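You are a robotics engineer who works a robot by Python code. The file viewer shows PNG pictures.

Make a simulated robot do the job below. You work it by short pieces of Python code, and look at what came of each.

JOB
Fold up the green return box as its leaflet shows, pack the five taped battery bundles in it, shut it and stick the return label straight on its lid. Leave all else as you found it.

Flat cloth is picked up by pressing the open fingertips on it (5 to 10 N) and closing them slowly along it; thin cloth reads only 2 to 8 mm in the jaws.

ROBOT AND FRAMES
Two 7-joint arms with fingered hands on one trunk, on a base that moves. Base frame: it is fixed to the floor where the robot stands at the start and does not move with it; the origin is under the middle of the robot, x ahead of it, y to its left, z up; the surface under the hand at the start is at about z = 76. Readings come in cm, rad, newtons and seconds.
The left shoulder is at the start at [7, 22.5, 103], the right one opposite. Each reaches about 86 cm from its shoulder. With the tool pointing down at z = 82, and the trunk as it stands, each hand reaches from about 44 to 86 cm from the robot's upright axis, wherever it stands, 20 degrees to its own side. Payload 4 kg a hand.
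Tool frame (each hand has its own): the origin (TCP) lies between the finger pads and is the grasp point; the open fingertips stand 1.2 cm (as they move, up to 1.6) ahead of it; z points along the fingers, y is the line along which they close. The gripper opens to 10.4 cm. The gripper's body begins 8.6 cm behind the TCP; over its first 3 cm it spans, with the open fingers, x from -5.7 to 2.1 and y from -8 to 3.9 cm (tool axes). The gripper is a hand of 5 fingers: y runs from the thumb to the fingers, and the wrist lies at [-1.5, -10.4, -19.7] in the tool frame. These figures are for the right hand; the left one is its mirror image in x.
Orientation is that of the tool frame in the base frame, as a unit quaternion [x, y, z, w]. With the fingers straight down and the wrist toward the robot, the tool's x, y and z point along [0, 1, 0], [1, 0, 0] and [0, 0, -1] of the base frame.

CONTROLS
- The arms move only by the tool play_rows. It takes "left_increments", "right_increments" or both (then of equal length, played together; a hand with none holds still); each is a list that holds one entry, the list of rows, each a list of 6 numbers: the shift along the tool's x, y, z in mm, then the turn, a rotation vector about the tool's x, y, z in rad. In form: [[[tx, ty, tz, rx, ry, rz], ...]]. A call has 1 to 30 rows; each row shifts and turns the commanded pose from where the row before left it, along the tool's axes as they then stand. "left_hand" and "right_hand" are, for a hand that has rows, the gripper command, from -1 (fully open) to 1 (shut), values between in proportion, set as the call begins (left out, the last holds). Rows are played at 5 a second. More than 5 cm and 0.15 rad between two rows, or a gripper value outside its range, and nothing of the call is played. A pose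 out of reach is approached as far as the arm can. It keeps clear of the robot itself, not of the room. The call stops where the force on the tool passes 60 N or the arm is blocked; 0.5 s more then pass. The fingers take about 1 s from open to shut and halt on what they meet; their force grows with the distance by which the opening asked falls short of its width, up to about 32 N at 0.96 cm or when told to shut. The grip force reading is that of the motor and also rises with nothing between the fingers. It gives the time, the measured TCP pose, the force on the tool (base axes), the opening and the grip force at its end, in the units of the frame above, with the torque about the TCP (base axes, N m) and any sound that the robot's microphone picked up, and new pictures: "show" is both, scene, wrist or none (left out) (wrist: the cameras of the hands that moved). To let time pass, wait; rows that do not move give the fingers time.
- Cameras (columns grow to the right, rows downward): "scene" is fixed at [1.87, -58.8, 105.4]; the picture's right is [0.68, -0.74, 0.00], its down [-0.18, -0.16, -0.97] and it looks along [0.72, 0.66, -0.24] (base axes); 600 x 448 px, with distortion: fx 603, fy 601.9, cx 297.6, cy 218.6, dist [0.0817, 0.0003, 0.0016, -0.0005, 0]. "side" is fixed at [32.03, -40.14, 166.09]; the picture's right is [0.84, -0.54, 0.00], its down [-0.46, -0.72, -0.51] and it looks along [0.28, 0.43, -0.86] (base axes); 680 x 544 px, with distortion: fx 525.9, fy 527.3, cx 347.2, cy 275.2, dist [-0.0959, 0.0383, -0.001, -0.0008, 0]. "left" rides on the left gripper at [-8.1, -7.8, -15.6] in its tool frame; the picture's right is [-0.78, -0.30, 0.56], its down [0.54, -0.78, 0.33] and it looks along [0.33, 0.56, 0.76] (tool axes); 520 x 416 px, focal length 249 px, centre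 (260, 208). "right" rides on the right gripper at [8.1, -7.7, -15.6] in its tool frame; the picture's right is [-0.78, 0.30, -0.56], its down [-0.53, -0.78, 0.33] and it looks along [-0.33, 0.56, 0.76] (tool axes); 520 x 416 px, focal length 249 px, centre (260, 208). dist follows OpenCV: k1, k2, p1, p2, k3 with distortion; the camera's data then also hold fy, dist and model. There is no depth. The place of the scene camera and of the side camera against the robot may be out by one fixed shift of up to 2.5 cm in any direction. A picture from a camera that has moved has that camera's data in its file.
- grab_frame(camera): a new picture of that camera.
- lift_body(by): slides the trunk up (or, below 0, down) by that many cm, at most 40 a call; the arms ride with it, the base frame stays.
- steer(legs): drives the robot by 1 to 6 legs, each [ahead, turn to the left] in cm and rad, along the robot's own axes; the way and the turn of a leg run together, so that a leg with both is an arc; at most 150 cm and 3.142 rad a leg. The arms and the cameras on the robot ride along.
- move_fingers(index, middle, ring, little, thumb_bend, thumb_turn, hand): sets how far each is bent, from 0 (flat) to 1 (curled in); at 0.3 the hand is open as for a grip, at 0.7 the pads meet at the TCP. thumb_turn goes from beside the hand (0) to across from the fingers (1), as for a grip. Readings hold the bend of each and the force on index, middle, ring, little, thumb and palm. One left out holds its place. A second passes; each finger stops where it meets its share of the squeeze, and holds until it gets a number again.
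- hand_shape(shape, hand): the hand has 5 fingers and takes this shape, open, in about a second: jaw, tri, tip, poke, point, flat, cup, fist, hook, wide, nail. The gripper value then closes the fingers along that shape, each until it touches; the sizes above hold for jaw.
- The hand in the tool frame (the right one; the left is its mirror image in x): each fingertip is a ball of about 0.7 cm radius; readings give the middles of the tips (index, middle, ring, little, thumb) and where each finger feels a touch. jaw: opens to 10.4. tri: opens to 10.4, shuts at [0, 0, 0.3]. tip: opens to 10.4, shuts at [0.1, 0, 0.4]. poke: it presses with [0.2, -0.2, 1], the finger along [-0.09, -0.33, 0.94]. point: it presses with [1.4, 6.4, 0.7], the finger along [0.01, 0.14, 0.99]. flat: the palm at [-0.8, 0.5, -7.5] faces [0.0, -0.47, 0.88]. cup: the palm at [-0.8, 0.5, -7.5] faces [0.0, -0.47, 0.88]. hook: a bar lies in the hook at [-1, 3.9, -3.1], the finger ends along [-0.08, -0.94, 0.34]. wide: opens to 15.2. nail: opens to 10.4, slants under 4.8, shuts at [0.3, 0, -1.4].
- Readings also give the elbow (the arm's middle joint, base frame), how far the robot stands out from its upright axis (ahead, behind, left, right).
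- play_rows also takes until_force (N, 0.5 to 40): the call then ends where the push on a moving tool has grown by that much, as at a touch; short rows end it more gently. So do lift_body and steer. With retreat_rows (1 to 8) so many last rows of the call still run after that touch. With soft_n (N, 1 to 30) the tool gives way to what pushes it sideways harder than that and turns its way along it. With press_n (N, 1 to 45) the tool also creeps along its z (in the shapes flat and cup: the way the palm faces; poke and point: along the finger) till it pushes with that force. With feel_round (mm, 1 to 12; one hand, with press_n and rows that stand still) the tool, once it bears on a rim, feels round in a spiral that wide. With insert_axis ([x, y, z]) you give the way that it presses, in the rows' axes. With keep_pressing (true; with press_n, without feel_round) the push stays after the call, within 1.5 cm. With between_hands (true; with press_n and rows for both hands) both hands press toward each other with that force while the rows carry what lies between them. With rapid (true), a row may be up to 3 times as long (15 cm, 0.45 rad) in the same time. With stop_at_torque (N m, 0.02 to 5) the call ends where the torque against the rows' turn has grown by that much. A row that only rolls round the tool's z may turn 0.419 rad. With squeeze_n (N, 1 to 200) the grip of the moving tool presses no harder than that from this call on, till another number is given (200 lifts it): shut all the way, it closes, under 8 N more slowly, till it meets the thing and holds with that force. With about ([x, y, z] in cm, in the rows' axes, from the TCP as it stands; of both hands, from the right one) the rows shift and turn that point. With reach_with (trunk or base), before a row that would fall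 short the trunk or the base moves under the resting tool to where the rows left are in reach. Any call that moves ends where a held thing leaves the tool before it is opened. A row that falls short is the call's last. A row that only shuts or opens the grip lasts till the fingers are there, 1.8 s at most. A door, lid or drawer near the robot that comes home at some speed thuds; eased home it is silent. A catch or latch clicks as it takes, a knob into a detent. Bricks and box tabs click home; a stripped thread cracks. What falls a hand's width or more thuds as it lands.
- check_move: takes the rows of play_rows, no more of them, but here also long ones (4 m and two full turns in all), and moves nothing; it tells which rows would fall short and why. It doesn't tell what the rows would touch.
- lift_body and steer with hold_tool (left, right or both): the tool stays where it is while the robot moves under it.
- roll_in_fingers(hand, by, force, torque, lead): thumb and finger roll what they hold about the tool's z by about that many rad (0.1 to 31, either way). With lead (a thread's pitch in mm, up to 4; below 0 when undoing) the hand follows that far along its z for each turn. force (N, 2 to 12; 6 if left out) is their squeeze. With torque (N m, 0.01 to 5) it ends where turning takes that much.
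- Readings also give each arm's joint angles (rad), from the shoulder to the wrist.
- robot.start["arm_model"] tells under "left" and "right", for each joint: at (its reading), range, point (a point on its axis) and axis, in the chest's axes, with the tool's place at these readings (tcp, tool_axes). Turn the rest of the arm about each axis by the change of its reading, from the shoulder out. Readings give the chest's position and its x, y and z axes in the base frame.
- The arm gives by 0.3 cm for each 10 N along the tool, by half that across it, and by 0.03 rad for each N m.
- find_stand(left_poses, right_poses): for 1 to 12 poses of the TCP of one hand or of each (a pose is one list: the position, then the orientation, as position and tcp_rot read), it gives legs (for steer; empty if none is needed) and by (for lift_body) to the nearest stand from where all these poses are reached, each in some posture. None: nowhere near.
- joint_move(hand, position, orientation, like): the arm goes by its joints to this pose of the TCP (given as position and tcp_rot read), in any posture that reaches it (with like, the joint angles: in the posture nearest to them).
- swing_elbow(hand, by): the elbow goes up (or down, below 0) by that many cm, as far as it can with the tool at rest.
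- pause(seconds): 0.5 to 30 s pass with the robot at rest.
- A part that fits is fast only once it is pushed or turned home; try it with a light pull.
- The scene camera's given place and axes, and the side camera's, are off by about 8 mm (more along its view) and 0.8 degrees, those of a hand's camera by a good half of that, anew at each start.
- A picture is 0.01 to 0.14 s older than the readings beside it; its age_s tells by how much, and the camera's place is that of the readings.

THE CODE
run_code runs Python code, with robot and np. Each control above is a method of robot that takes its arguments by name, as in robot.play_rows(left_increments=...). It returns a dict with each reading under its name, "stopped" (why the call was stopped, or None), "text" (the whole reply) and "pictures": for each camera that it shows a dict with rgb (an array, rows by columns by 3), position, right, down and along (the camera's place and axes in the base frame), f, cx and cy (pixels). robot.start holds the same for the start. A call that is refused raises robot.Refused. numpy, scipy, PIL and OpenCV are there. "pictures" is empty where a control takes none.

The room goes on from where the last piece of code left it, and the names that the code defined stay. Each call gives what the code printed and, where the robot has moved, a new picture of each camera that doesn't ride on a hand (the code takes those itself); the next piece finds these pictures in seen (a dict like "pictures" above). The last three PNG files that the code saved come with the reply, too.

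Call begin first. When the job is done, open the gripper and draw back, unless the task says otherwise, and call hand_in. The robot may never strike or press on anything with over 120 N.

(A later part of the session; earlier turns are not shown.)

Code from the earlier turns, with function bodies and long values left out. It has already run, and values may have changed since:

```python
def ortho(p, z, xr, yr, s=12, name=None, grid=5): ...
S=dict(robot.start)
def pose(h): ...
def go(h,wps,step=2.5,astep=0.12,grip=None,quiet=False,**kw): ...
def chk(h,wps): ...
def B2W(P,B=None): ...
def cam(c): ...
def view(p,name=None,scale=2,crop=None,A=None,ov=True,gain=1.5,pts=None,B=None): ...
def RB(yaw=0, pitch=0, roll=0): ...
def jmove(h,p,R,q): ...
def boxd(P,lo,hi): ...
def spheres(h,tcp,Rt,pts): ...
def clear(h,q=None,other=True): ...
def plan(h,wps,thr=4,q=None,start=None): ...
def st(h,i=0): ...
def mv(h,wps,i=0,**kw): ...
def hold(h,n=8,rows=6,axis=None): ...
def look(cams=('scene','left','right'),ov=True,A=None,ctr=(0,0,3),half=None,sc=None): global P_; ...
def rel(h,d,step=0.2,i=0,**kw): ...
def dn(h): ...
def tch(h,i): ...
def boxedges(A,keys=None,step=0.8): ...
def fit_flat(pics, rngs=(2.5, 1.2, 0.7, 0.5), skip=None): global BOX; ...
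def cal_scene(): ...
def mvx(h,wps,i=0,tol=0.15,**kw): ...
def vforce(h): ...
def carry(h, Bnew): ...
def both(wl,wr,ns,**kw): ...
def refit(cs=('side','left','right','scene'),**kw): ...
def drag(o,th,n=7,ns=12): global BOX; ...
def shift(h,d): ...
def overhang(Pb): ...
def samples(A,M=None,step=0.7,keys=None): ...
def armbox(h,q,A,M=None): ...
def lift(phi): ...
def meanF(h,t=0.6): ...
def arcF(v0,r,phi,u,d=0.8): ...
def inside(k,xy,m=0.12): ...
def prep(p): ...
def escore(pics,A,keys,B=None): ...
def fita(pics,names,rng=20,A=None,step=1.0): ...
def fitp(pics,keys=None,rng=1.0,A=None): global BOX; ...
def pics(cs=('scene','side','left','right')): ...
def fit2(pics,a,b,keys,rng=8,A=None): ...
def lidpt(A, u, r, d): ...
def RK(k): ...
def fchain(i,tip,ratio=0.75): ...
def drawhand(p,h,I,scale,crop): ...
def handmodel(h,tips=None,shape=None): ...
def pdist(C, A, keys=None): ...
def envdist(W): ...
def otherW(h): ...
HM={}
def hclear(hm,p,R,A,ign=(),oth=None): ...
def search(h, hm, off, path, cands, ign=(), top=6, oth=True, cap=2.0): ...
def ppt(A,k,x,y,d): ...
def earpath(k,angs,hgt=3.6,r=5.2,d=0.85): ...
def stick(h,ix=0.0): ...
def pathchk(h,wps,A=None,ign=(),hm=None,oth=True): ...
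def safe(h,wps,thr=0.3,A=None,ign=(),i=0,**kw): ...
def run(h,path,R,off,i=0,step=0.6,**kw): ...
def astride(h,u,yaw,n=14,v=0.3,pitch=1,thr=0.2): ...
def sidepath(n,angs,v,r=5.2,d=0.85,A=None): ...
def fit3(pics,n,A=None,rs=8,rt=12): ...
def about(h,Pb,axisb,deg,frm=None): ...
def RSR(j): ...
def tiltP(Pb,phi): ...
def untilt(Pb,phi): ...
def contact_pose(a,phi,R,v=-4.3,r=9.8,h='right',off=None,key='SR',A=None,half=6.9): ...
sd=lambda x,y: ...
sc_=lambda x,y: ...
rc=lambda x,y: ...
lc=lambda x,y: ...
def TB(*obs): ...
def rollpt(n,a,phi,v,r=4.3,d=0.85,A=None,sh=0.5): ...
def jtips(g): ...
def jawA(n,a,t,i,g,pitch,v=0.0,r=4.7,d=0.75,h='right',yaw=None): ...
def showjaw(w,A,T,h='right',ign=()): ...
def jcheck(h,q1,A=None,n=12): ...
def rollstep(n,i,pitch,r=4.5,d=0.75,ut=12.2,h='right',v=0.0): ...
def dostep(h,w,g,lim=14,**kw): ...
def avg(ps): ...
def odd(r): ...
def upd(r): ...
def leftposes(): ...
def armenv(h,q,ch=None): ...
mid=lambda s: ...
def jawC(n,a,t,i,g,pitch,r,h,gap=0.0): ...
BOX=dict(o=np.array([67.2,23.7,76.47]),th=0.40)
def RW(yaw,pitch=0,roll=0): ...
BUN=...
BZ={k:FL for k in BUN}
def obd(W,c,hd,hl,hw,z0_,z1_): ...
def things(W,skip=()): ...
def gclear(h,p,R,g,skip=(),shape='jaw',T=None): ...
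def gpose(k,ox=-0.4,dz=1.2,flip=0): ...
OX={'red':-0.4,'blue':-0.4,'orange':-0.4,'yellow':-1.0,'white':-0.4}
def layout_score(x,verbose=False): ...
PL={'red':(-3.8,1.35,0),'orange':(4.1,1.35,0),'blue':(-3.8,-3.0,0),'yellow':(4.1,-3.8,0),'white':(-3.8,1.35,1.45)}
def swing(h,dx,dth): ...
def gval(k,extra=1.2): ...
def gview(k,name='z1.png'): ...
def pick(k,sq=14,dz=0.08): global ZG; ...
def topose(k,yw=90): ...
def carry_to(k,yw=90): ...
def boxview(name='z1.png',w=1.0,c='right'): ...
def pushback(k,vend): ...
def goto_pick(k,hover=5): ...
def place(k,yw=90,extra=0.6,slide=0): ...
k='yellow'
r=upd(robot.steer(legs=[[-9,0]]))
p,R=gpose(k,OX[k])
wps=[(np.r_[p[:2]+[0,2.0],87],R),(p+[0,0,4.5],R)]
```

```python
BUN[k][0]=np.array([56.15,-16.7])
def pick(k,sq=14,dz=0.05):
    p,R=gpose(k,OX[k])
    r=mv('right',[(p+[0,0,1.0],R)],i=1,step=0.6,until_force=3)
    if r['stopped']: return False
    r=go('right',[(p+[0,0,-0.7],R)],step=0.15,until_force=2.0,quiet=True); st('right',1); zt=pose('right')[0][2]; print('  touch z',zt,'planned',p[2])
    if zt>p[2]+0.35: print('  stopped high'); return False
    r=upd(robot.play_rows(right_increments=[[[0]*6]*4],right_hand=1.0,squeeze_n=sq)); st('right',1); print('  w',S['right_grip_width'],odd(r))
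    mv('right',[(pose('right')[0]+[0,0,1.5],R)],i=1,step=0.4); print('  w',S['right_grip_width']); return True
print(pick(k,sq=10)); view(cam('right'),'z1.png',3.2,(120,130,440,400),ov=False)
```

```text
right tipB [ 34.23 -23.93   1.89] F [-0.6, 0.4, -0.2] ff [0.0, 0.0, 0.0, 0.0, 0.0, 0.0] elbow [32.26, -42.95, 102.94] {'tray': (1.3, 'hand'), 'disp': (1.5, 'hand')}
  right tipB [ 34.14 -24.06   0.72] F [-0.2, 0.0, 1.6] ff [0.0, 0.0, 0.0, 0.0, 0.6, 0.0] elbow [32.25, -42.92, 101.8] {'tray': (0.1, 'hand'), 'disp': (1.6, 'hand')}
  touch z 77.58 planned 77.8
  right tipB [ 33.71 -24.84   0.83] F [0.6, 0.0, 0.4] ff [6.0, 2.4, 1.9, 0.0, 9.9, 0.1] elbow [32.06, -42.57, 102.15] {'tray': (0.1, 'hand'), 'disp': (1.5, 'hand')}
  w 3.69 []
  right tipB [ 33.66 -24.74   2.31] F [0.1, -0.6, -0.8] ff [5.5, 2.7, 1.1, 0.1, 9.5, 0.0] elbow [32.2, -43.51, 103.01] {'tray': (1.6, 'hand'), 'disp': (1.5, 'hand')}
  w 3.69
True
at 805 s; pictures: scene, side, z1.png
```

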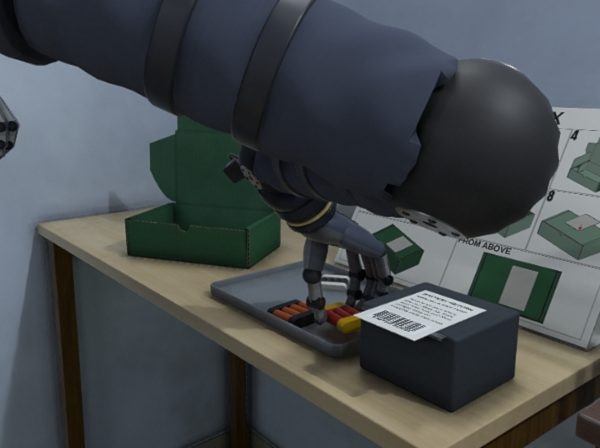

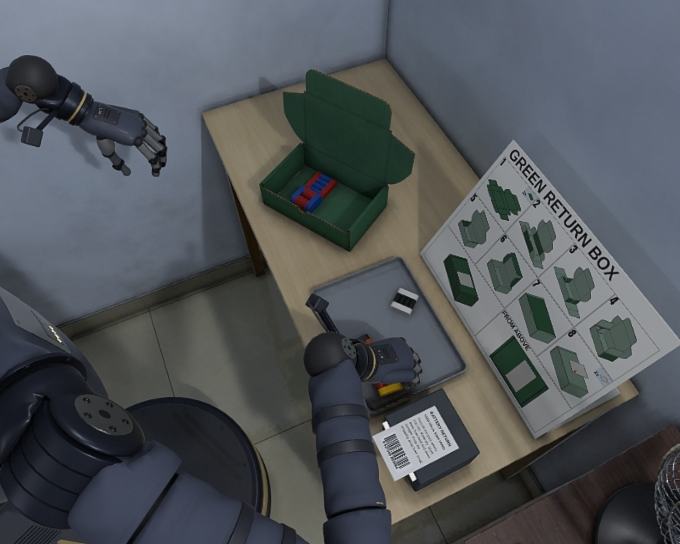

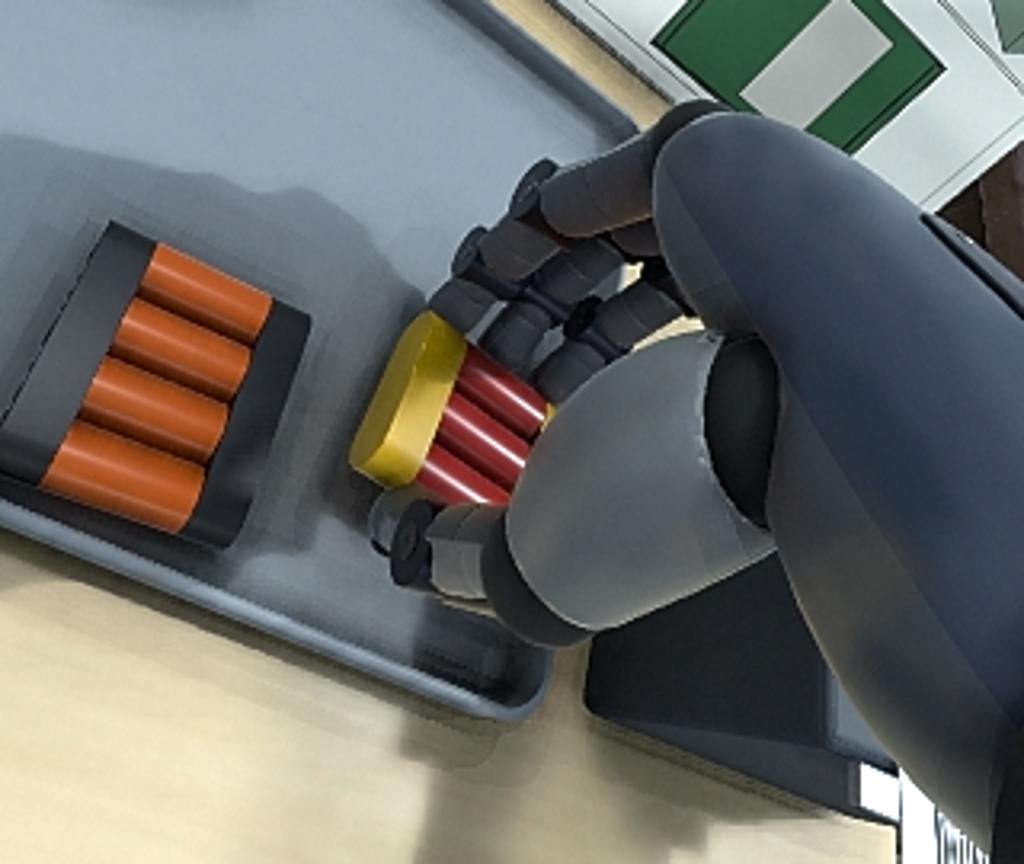

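```python
view(cam('scene'),'z1.png',9,(280,260,400,350),ov=False,gain=1.8); view(cam('side'),'z2.png',9,(330,320,440,420),ov=False,gain=1.8); print(S['right_touch'],S['right_fingertips'])
```

```text
[[0.56, 2.02, 0.46], [-1.06, 1.85, 0.34], [-2.65, 1.73, 0.36], None, [0.02, -2.29, 0.35]] [[0.66, 2.49, 0.44], [-1.05, 2.4, 0.26], [-2.73, 2.09, -0.01], [-4.23, 2.09, -1.26], [0.07, -2.84, 0.26]]
at 805 s; pictures: z1.png, z2.png
```

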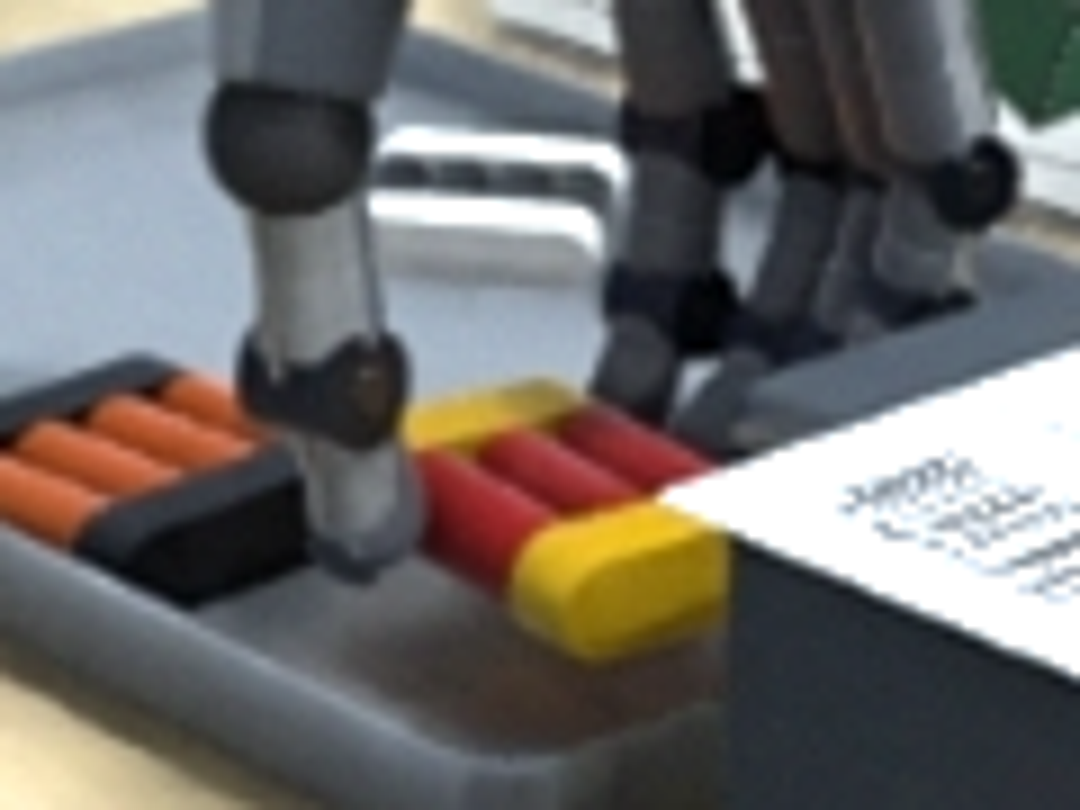

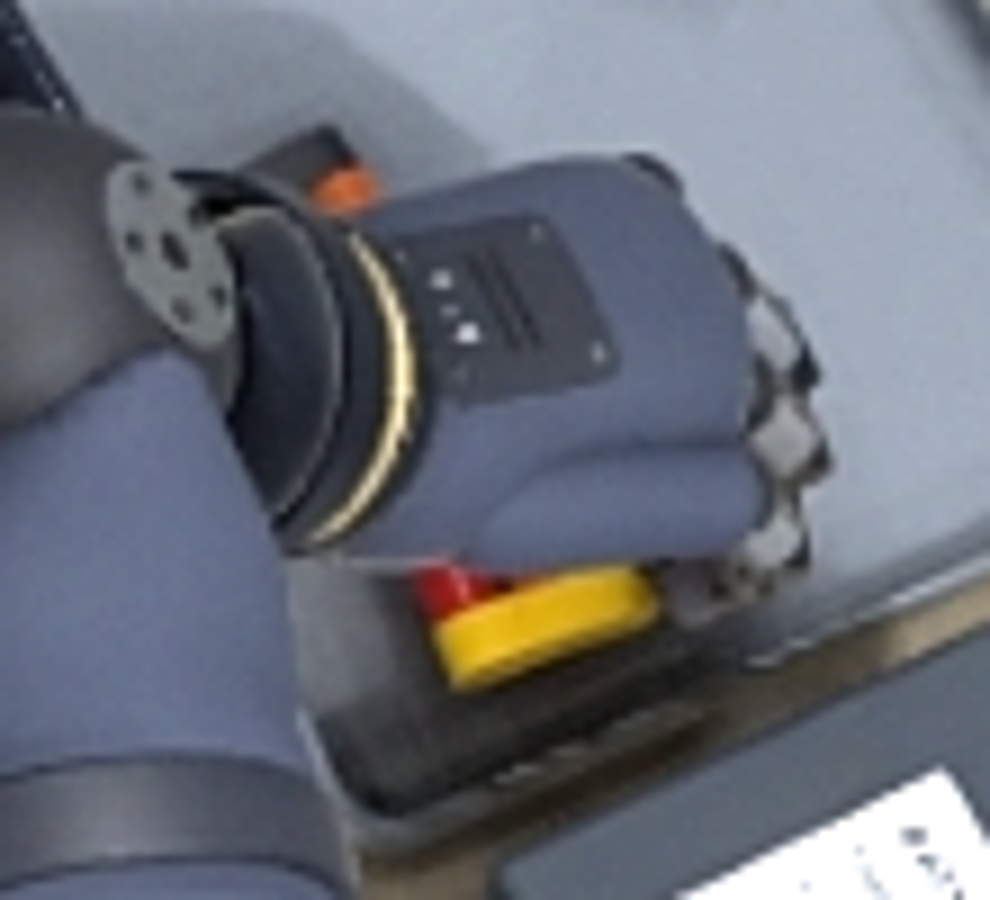

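```python
p0,R0=pose('right'); Rn=RW(0); pn=np.array([63.0,-11.8,p0[2]+0.2])
mv('right',[(p0+[4,0.5,0.2],R0),(pn,Rn)],i=1,step=0.6,until_force=3); print(S['right_grip_width'])
r=go('right',[(np.r_[pn[:2],77.3],Rn)],step=0.15,until_force=3.0,quiet=True); st('right',1); print(pose('right')[0])
upd(robot.play_rows(right_increments=[[[0]*6]*3],right_hand=gval('yellow',1.4)))
mv('right',[(pn+[0,0,4],Rn)],i=1,step=0.8); HM['right']=handmodel('right')
safe('right',[(np.array([59,-17,91.]),RW(10))],i=1,thr=0.5)
pc=cam('right'); ortho(pc,77.5,(48,78),(-26,9),s=30,name='z1.png')
```

```text
right tipB [ 32.87 -17.1    2.4 ] F [0.0, 0.0, -0.2] ff [5.4, 2.8, 1.2, 0.1, 9.4, 0.1] elbow [35.47, -39.45, 100.2] {'tray': (1.8, 'hand')}
3.69
  right tipB [ 32.72 -16.97   0.82] F [0.2, -0.2, 1.5] ff [5.1, 2.5, 2.1, 0.0, 9.3, 0.0] elbow [35.27, -39.07, 99.62] {'tray': (0.2, 'hand')}
[ 62.93 -11.64  77.68]
  right tipB [ 33.33 -15.95   6.28] F [0.3, 0.0, -0.1] ff [0.1, 0.0, 0.1, 0.0, 0.0, 0.0] elbow [35.86, -39.63, 101.65] {}
 path [(2.62, 'tray', 'midD'), (5.52, 'disp', 'litD'), (6.52, 'table', 'midD'), (10.03, 'leaf', 'midM')]
 plan right margin 0.34 err 0.00 {} q [ 0.64  1.38 -0.71  2.17  0.9  -1.2   0.94] elbow [ 31.3  -45.83 109.9 ]
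  right tipB [ 36.08 -21.28  14.03] F [0.0, 0.5, -0.3] ff [0.0, 0.0, 0.1, 0.0, 0.0, 0.0] elbow [31.47, -45.74, 109.8] {}
at 817 s; pictures: scene, side, z1.png
```

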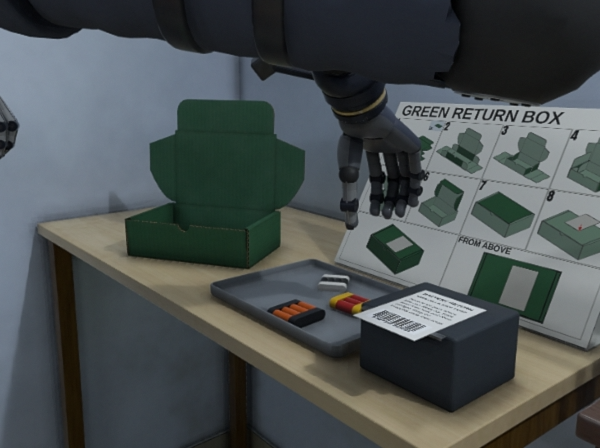

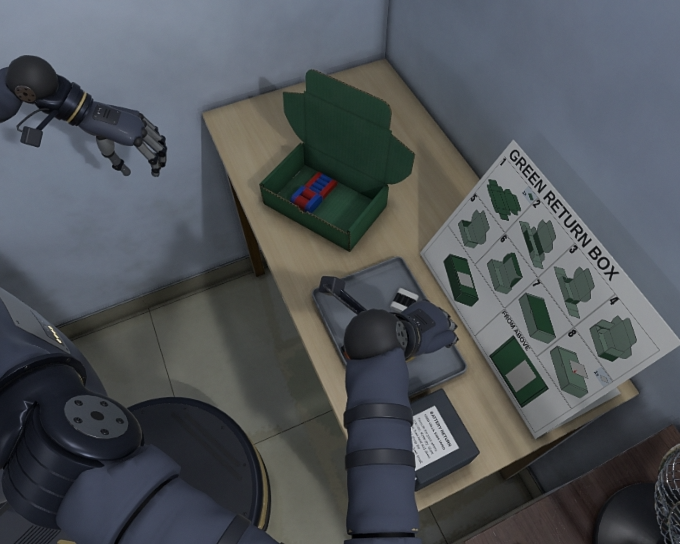

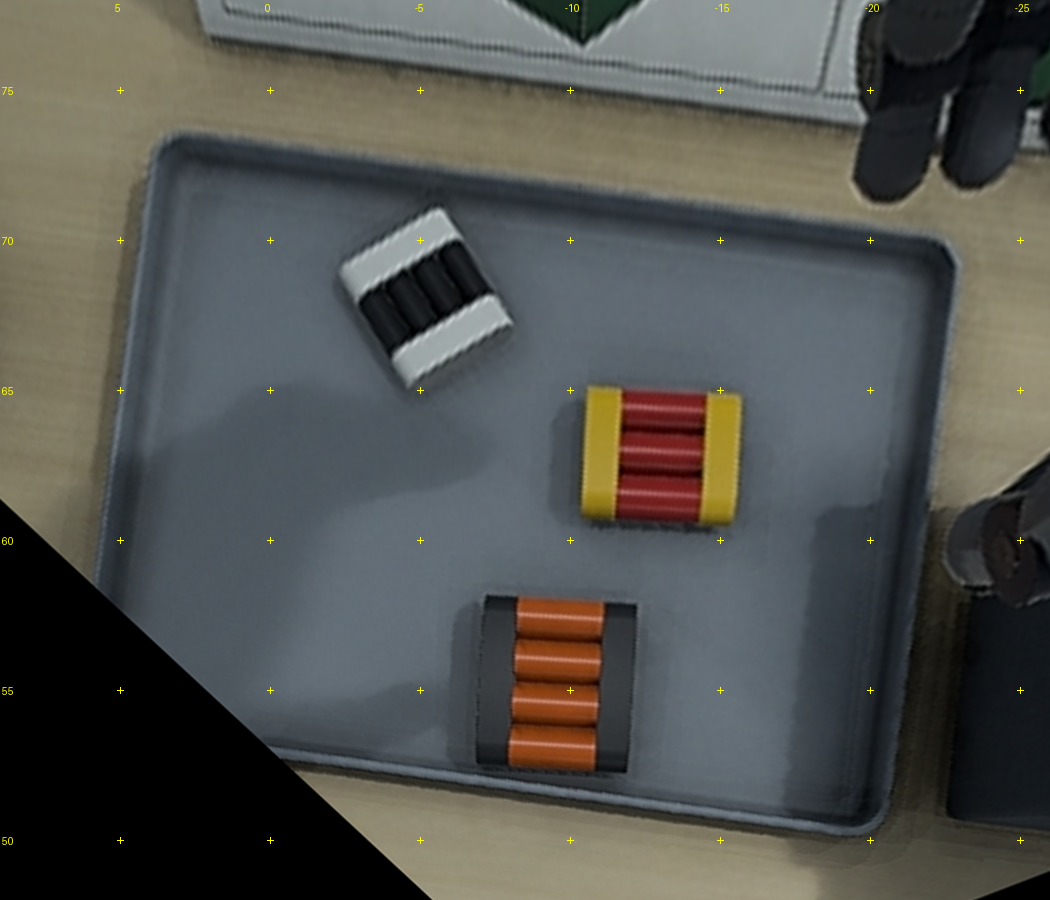

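```python
BUN['yellow']=[np.array([62.8,-13.05]),88,5.05,4.3,1.45]; OX['yellow']=-0.3; BUN['orange'][0]=np.array([55.25,-9.55]); BUN['orange'][1]=87.5; BUN['white'][0]=np.array([68.15,-5.2])
k='orange'; upd(robot.play_rows(right_increments=[[[0]*6]*2],right_hand=gval(k))); HM['right']=handmodel('right')
safe('right',[(np.array([52,-11,91.]),RW(80))],i=1,thr=1)
r=upd(robot.steer(legs=[[9,0]])); print(r['stopped'],S['robot x, y, heading'],pose('right')[0],S['right_joint angles'])
p,R=gpose(k,OX[k]); wps=[(p+[0,0,9],R),(p+[0,0,5],R)]
print(gclear('right',p,R,gval(k),skip=(k,))); plan('right',wps+[(p,R)],thr=4); print(chk('right',wps+[(p,R)])[:120])
safe('right',wps,i=1,thr=0.5); print(S['right_joint angles']); pc=gview(k)
```

```text
path [(6.59, 'disp', 'ringD'), (9.6, 'tray', 'midD'), (13.5, 'table', 'midD'), (15.98, 'leaf', 'ringM')]
 plan right margin 0.34 err 0.00 {} q [ 0.66  1.35 -0.7   2.07  1.71 -1.05 -0.53] elbow [ 31.84 -45.43 109.38]
  right tipB [ 23.27 -25.47  14.08] F [0.5, 0.6, 0.8] ff [0.1, 0.0, 0.0, 0.0, 0.0, 0.0] elbow [31.98, -45.13, 109.2] {}
None [11.06, 4.73, 0.307] [60.44 -8.46 91.06] [0.641, 1.349, -0.679, 2.061, 1.717, -1.063, -0.538]
[(0.8, 'rim', 'ixM'), (4.44, 'yellow', 'litD'), (5.45, 'white', 'litD'), (6.38, 'disp', 'flange')]
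 plan right margin 0.33 err 0.00 {'tray': (0.3, 'hand')} q [ 0.35  1.36 -0.84  2.06  1.63 -0.74 -0.81] elbow [ 38.2  -43.42 107.8 ]
every row is in reach
right fingertips at the last pose, as now bent (base frame): [[54.6, -5.6, 77.3], [56.3, -5.7, 77.
 path [(1.44, 'tray', 'midD'), (5.34, 'table', 'midD'), (7.5, 'disp', 'thenar'), (16.21, 'SR', 'midM')]
 plan right margin 0.33 err 0.00 {} q [ 0.41  1.44 -0.78  2.14  1.7  -0.81 -0.76] elbow [ 37.87 -44.09 110.38]
  right tipB [ 22.59 -22.52   5.8 ] F [0.7, 0.1, 0.6] ff [0.0, 0.1, 0.1, 0.0, 0.0, 0.1] elbow [37.96, -44.3, 110.58] {}
[0.408, 1.442, -0.784, 2.136, 1.714, -0.805, -0.764]
at 824 s; pictures: scene, side, z1.png
```

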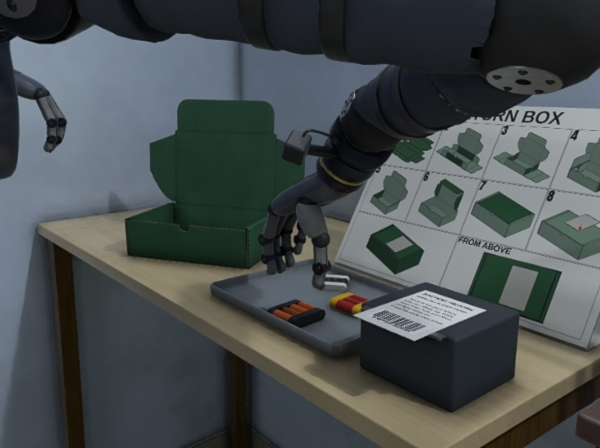

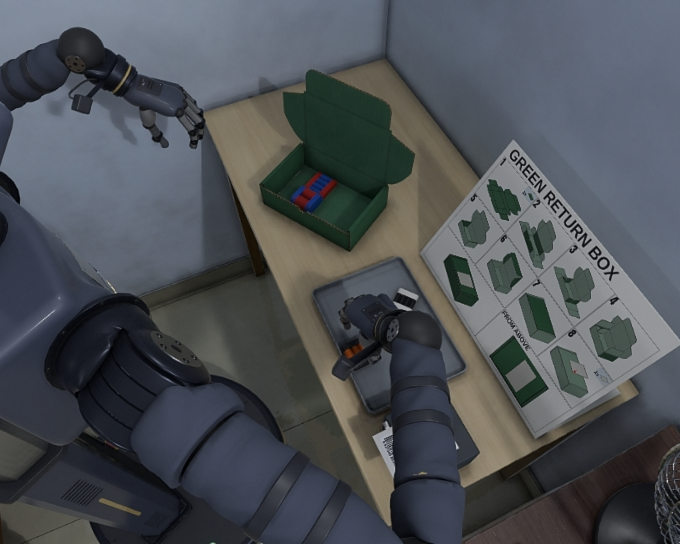

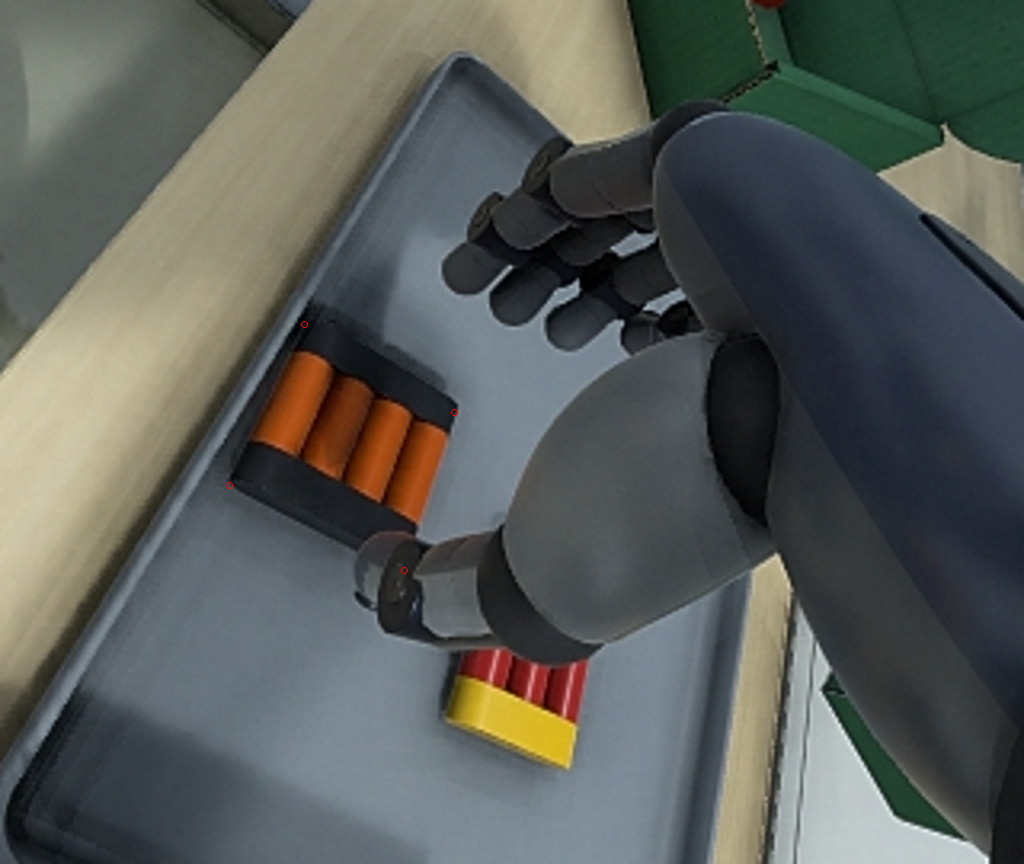

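```python
def carry_to(k,yw=90):
    HM['right']=handmodel('right'); p0,R0=pose('right'); p,R=topose(k,yw); u,v,w=PL[k]
    wps=[(np.r_[p0[:2]+[1,0.5],83.5],R0),(np.array([62,-2,88.]),RB(yw-15)),(B2W((13,-5,12.5)),RB(yw-10)),(B2W((u,min(v,-1),11)),R),(p+[0,0,7-w],R)]
    print('  final',gclear('right',p,R,gval(k,0.6),skip=(k,)))
    mv('right',wps[:1],i=1,step=0.8); safe('right',wps[1:],i=1,thr=0.4,step=2.0); print('  w',S['right_grip_width'],S['right_joint angles'])
ok=pick(k,sq=14); assert ok and S['right_grip_width']>4
PL['orange']=(3.9,1.3,0); carry_to(k); look(('side','right'))
```

```text
right tipB [ 22.58 -22.32   1.96] F [0.6, 0.5, 0.5] ff [0.0, 0.0, 0.1, 0.0, 0.0, 0.0] elbow [38.28, -43.64, 108.49] {'tray': (1.4, 'hand')}
  right tipB [ 22.64 -22.39   0.78] F [-0.1, 0.3, 0.3] ff [0.1, 0.7, 0.0, 0.1, 0.0, 0.0] elbow [38.47, -43.26, 107.5] {'tray': (0.1, 'hand')}
  touch z 77.7 planned 77.8
  right tipB [ 23.57 -22.77   0.74] F [-0.2, -0.4, 0.3] ff [7.6, 4.2, 2.0, 0.0, 13.1, 0.1] elbow [38.24, -43.41, 107.83] {'tray': (0.1, 'hand')}
  w 4.44 []
  right tipB [ 23.5  -22.81   2.21] F [-0.5, 0.6, -0.7] ff [6.9, 4.2, 2.0, 0.0, 13.2, 0.0] elbow [38.05, -43.38, 108.56] {'tray': (1.7, 'hand')}
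  w 4.43
  final [(-0.46, 'red', 'midM'), (-0.15, 'blue', 'ixM'), (0.65, 'L', 'palm'), (0.87, 'iR', 'thenar')]
  right tipB [ 23.56 -21.79   6.68] F [0.6, -0.2, -0.1] ff [6.9, 4.3, 2.4, 0.0, 13.4, 0.1] elbow [38.46, -43.7, 109.43] {}
 path [(1.26, 'L', 'palm'), (2.64, 'tray', 'ixD'), (2.73, 'T', 'palm'), (2.9, 'K', 'litD')]
 plan right margin 0.47 err 0.00 {} q [ 1.11  0.24 -0.97  0.99  1.51 -1.4  -1.12] elbow [ 54.67 -11.04 101.86]
  right tipB [0.86 2.17 7.65] F [0.3, -0.6, -0.7] ff [6.8, 4.2, 2.3, 0.0, 13.4, 0.0] elbow [54.75, -10.93, 101.79] {}
  w 4.33 [1.119, 0.239, -0.977, 0.986, 1.522, -1.388, -1.122]
at 837 s; pictures: scene, side, v_side.png, v_right.png
```

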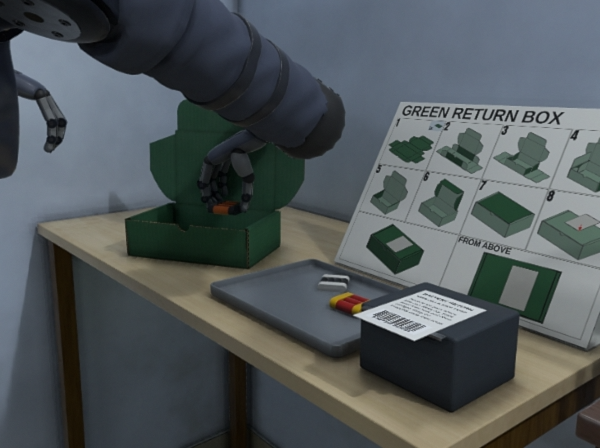

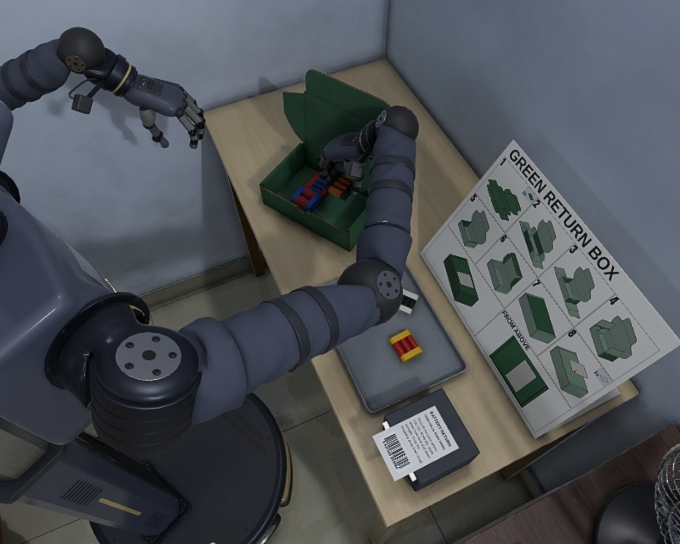

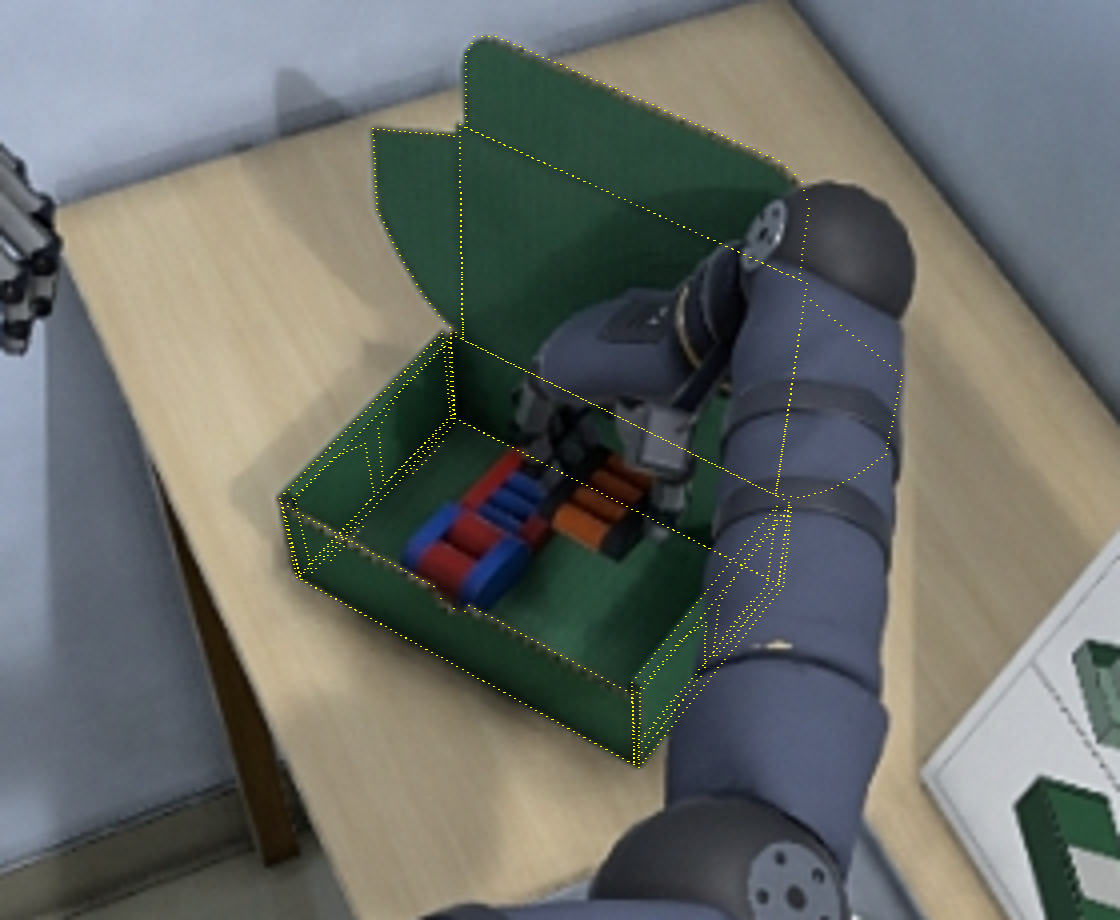

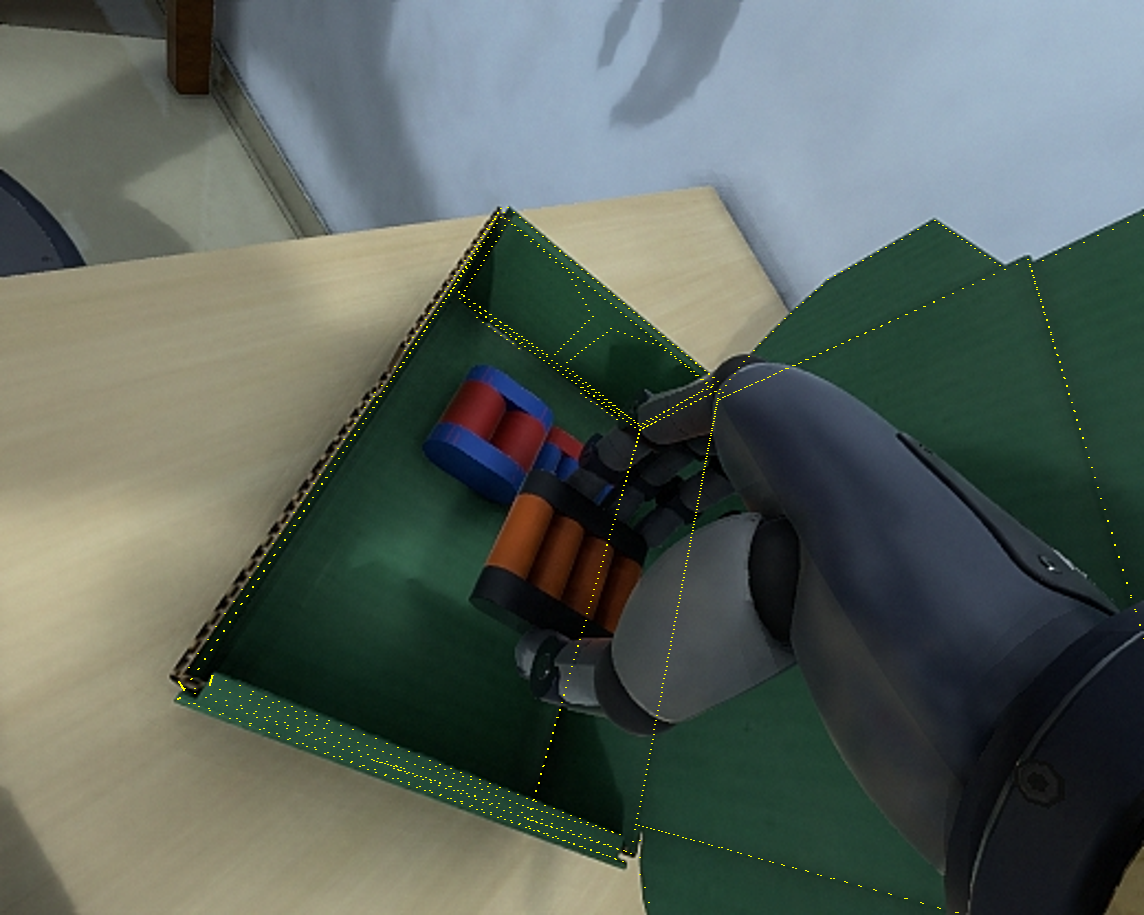

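```python
PL['orange']=(4.5,1.3,0); p,R=topose(k); print(gclear('right',p,R,gval(k,0.35),skip=(k,)))
mv('right',[(p+[0,0,6],R)],i=1,step=0.8)
if place(k,extra=0.35):
    pc=boxview('z1.png')
    pushback(k,4.2); pc=boxview('z2.png')
```

```text
[(-0.11, 'red', 'midM'), (0.32, 'iR', 'thenar'), (0.39, 'tR', 'thenar'), (0.54, 'blue', 'midM')]
  right tipB [1.71 1.88 6.86] F [-0.4, 0.2, -1.2] ff [6.9, 4.4, 2.3, 0.0, 13.5, 0.1] elbow [54.95, -11.34, 101.64] {}
  right tipB [1.68 1.93 1.49] F [0.1, 0.0, -1.1] ff [6.7, 4.9, 2.2, 0.0, 13.8, 0.1] elbow [53.46, -10.38, 99.86] {}
  right tipB [1.47 1.88 0.66] F [0.0, 0.4, 0.2] ff [7.0, 4.8, 2.1, 0.1, 13.7, 0.0] elbow [53.52, -10.37, 99.28] {}
  z -0.05000000000001137 True
  right tipB [1.08 1.86 0.67] F [-0.3, -0.4, 0.0] ff [0.0, 0.1, 0.1, 0.1, 0.1, 0.0] elbow [53.36, -10.13, 99.22] {}
  w 5.3 []
  right tipB [1.07 1.98 3.54] F [0.1, -0.2, -0.3] ff [0.0, 0.0, 0.0, 0.0, 0.0, 0.1] elbow [54.05, -10.64, 100.73] {}
  right tipB [ 1.32  0.32 10.24] F [0.3, -0.3, -0.9] ff [0.0, 0.0, 0.0, 0.1, 0.0, 0.1] elbow [54.86, -12.86, 101.72] {}
 path [(0.81, 'F', 'ixM'), (2.08, 'iR', 'thP'), (2.08, 'tR', 'thP'), (2.6, 'eFR', 'thP')]
 plan right margin 0.60 err 0.00 {} q [ 0.96  0.41 -0.95  1.34  1.47 -1.37 -0.99] elbow [ 52.83 -17.27  98.34]
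  right tipB [ 4.4  -2.29  5.96] F [0.4, -0.4, 0.4] ff [0.0, 0.0, 0.1, 0.0, 0.0, 0.0] elbow [52.73, -17.62, 98.36] {}
[(0.17, 'orange', 'ringD'), (0.21, 'iR', 'thenar'), (0.25, 'tR', 'thenar'), (0.46, 'F', 'ixP')]
  right tipB [ 4.45 -2.52  1.13] F [-0.1, -0.5, 0.5] ff [0.1, 0.1, 0.0, 0.0, 0.0, 0.0] elbow [51.83, -16.95, 96.71] {}
  right tipB [4.58 0.53 1.32] F [0.1, -0.7, -0.5] ff [0.0, 0.0, 0.4, 0.1, 0.0, 0.0] elbow [52.82, -14.12, 97.91] {}
  right tipB [ 4.63 -0.16  1.6 ] F [-0.6, -0.6, -0.2] ff [0.1, 0.0, 0.0, 0.0, 0.0, 0.0] elbow [52.63, -14.64, 97.84] {}
  right tipB [ 3.59 -0.23 10.19] F [0.2, -0.7, 0.5] ff [0.0, 0.0, 0.0, 0.0, 0.0, 0.0] elbow [54.74, -13.71, 101.55] {}
at 858 s; pictures: scene, side, z1.png, z2.png
```

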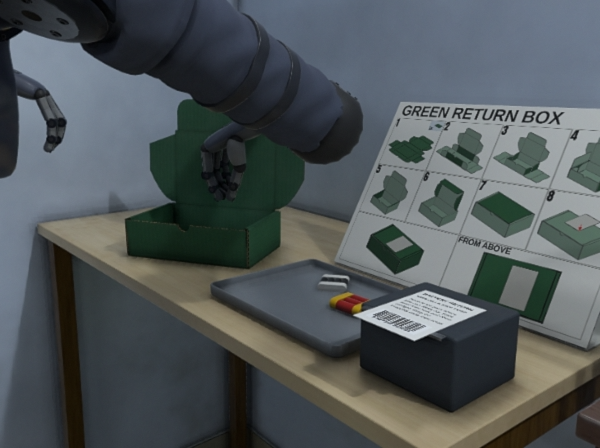

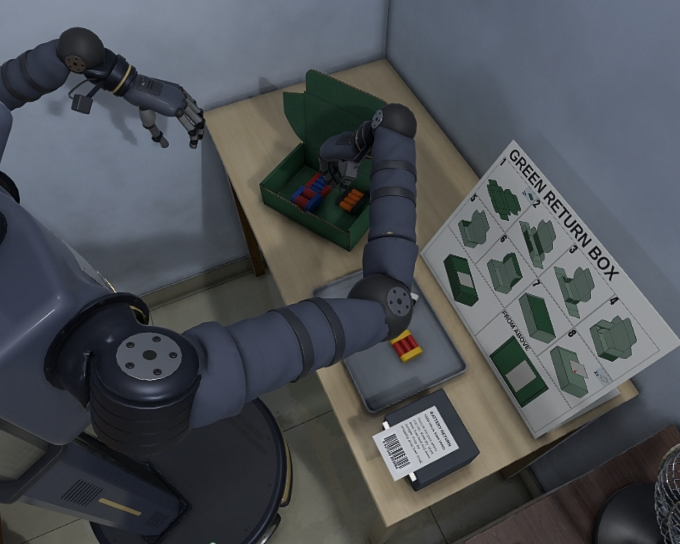

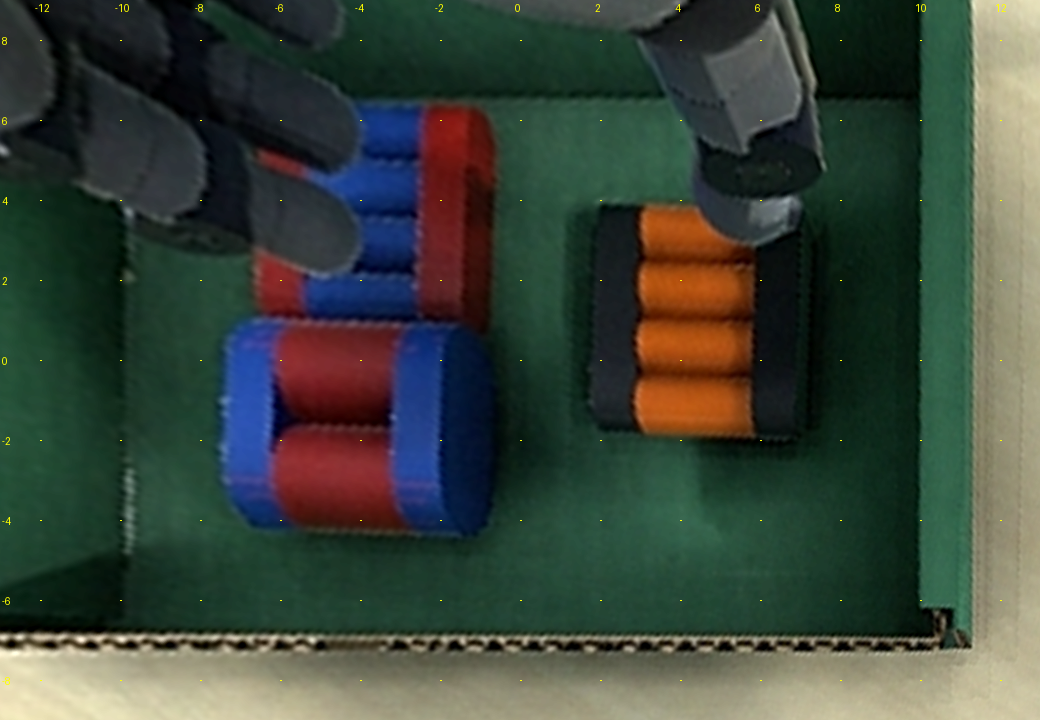

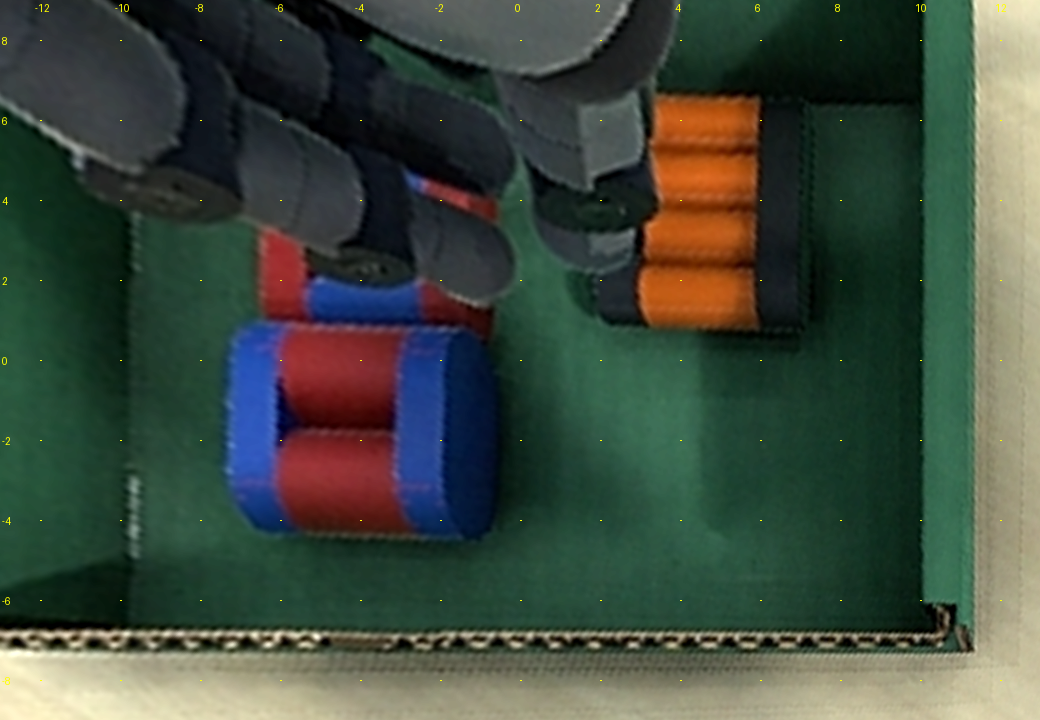

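```python
BUN['orange'][0]=B2W((4.55,3.6,0))[:2]; BUN['blue'][0]=B2W((-3.6,-1.8,0))[:2]
k='yellow'; pc=goto_pick(k)
PL[k]=(4.6,-1.75,0); p,R=topose(k); print(gclear('right',p,R,gval(k,0.35),skip=(k,)))
```

```text
final [(1.08, 'white', 'litD'), (3.01, 'rim', 'thP'), (3.61, 'disp', 'thenar'), (8.61, 'leaf', 'litD')]
 plan right margin 0.59 err 0.00 {'tray': (0.3, 'hand'), 'disp': (3.1, 'hand')} q [ 0.37  1.25 -0.68  1.76  1.78 -0.96 -1.06] elbow [ 39.58 -41.78 104.88]
 path [(1.54, 'tray', 'ixD'), (3.45, 'iR', 'thD'), (3.45, 'tR', 'thD'), (3.59, 'SR', 'thD')]
 plan right margin 0.59 err 0.00 {} q [ 0.42  1.31 -0.64  1.84  1.82 -1.03 -0.99] elbow [ 39.52 -42.56 107.16]
  right tipB [ 28.95 -16.77   5.73] F [-0.8, 0.3, -0.5] ff [0.1, 0.0, 0.1, 0.0, 0.0, 0.1] elbow [38.98, -41.94, 106.5] {}
  refine
  right tipB [ 28.64 -17.04   6.15] F [0.7, 0.2, 0.9] ff [0.0, 0.0, 0.1, 0.0, 0.0, 0.0] elbow [39.32, -42.53, 106.69] {}
[0.407, 1.309, -0.62, 1.847, 1.806, -1.031, -0.979]
[(-0.15, 'blue', 'midM'), (0.22, 'iR', 'thenar'), (0.22, 'orange', 'ringD'), (0.3, 'tR', 'thenar')]
at 865 s; pictures: scene, side, z1.png
```

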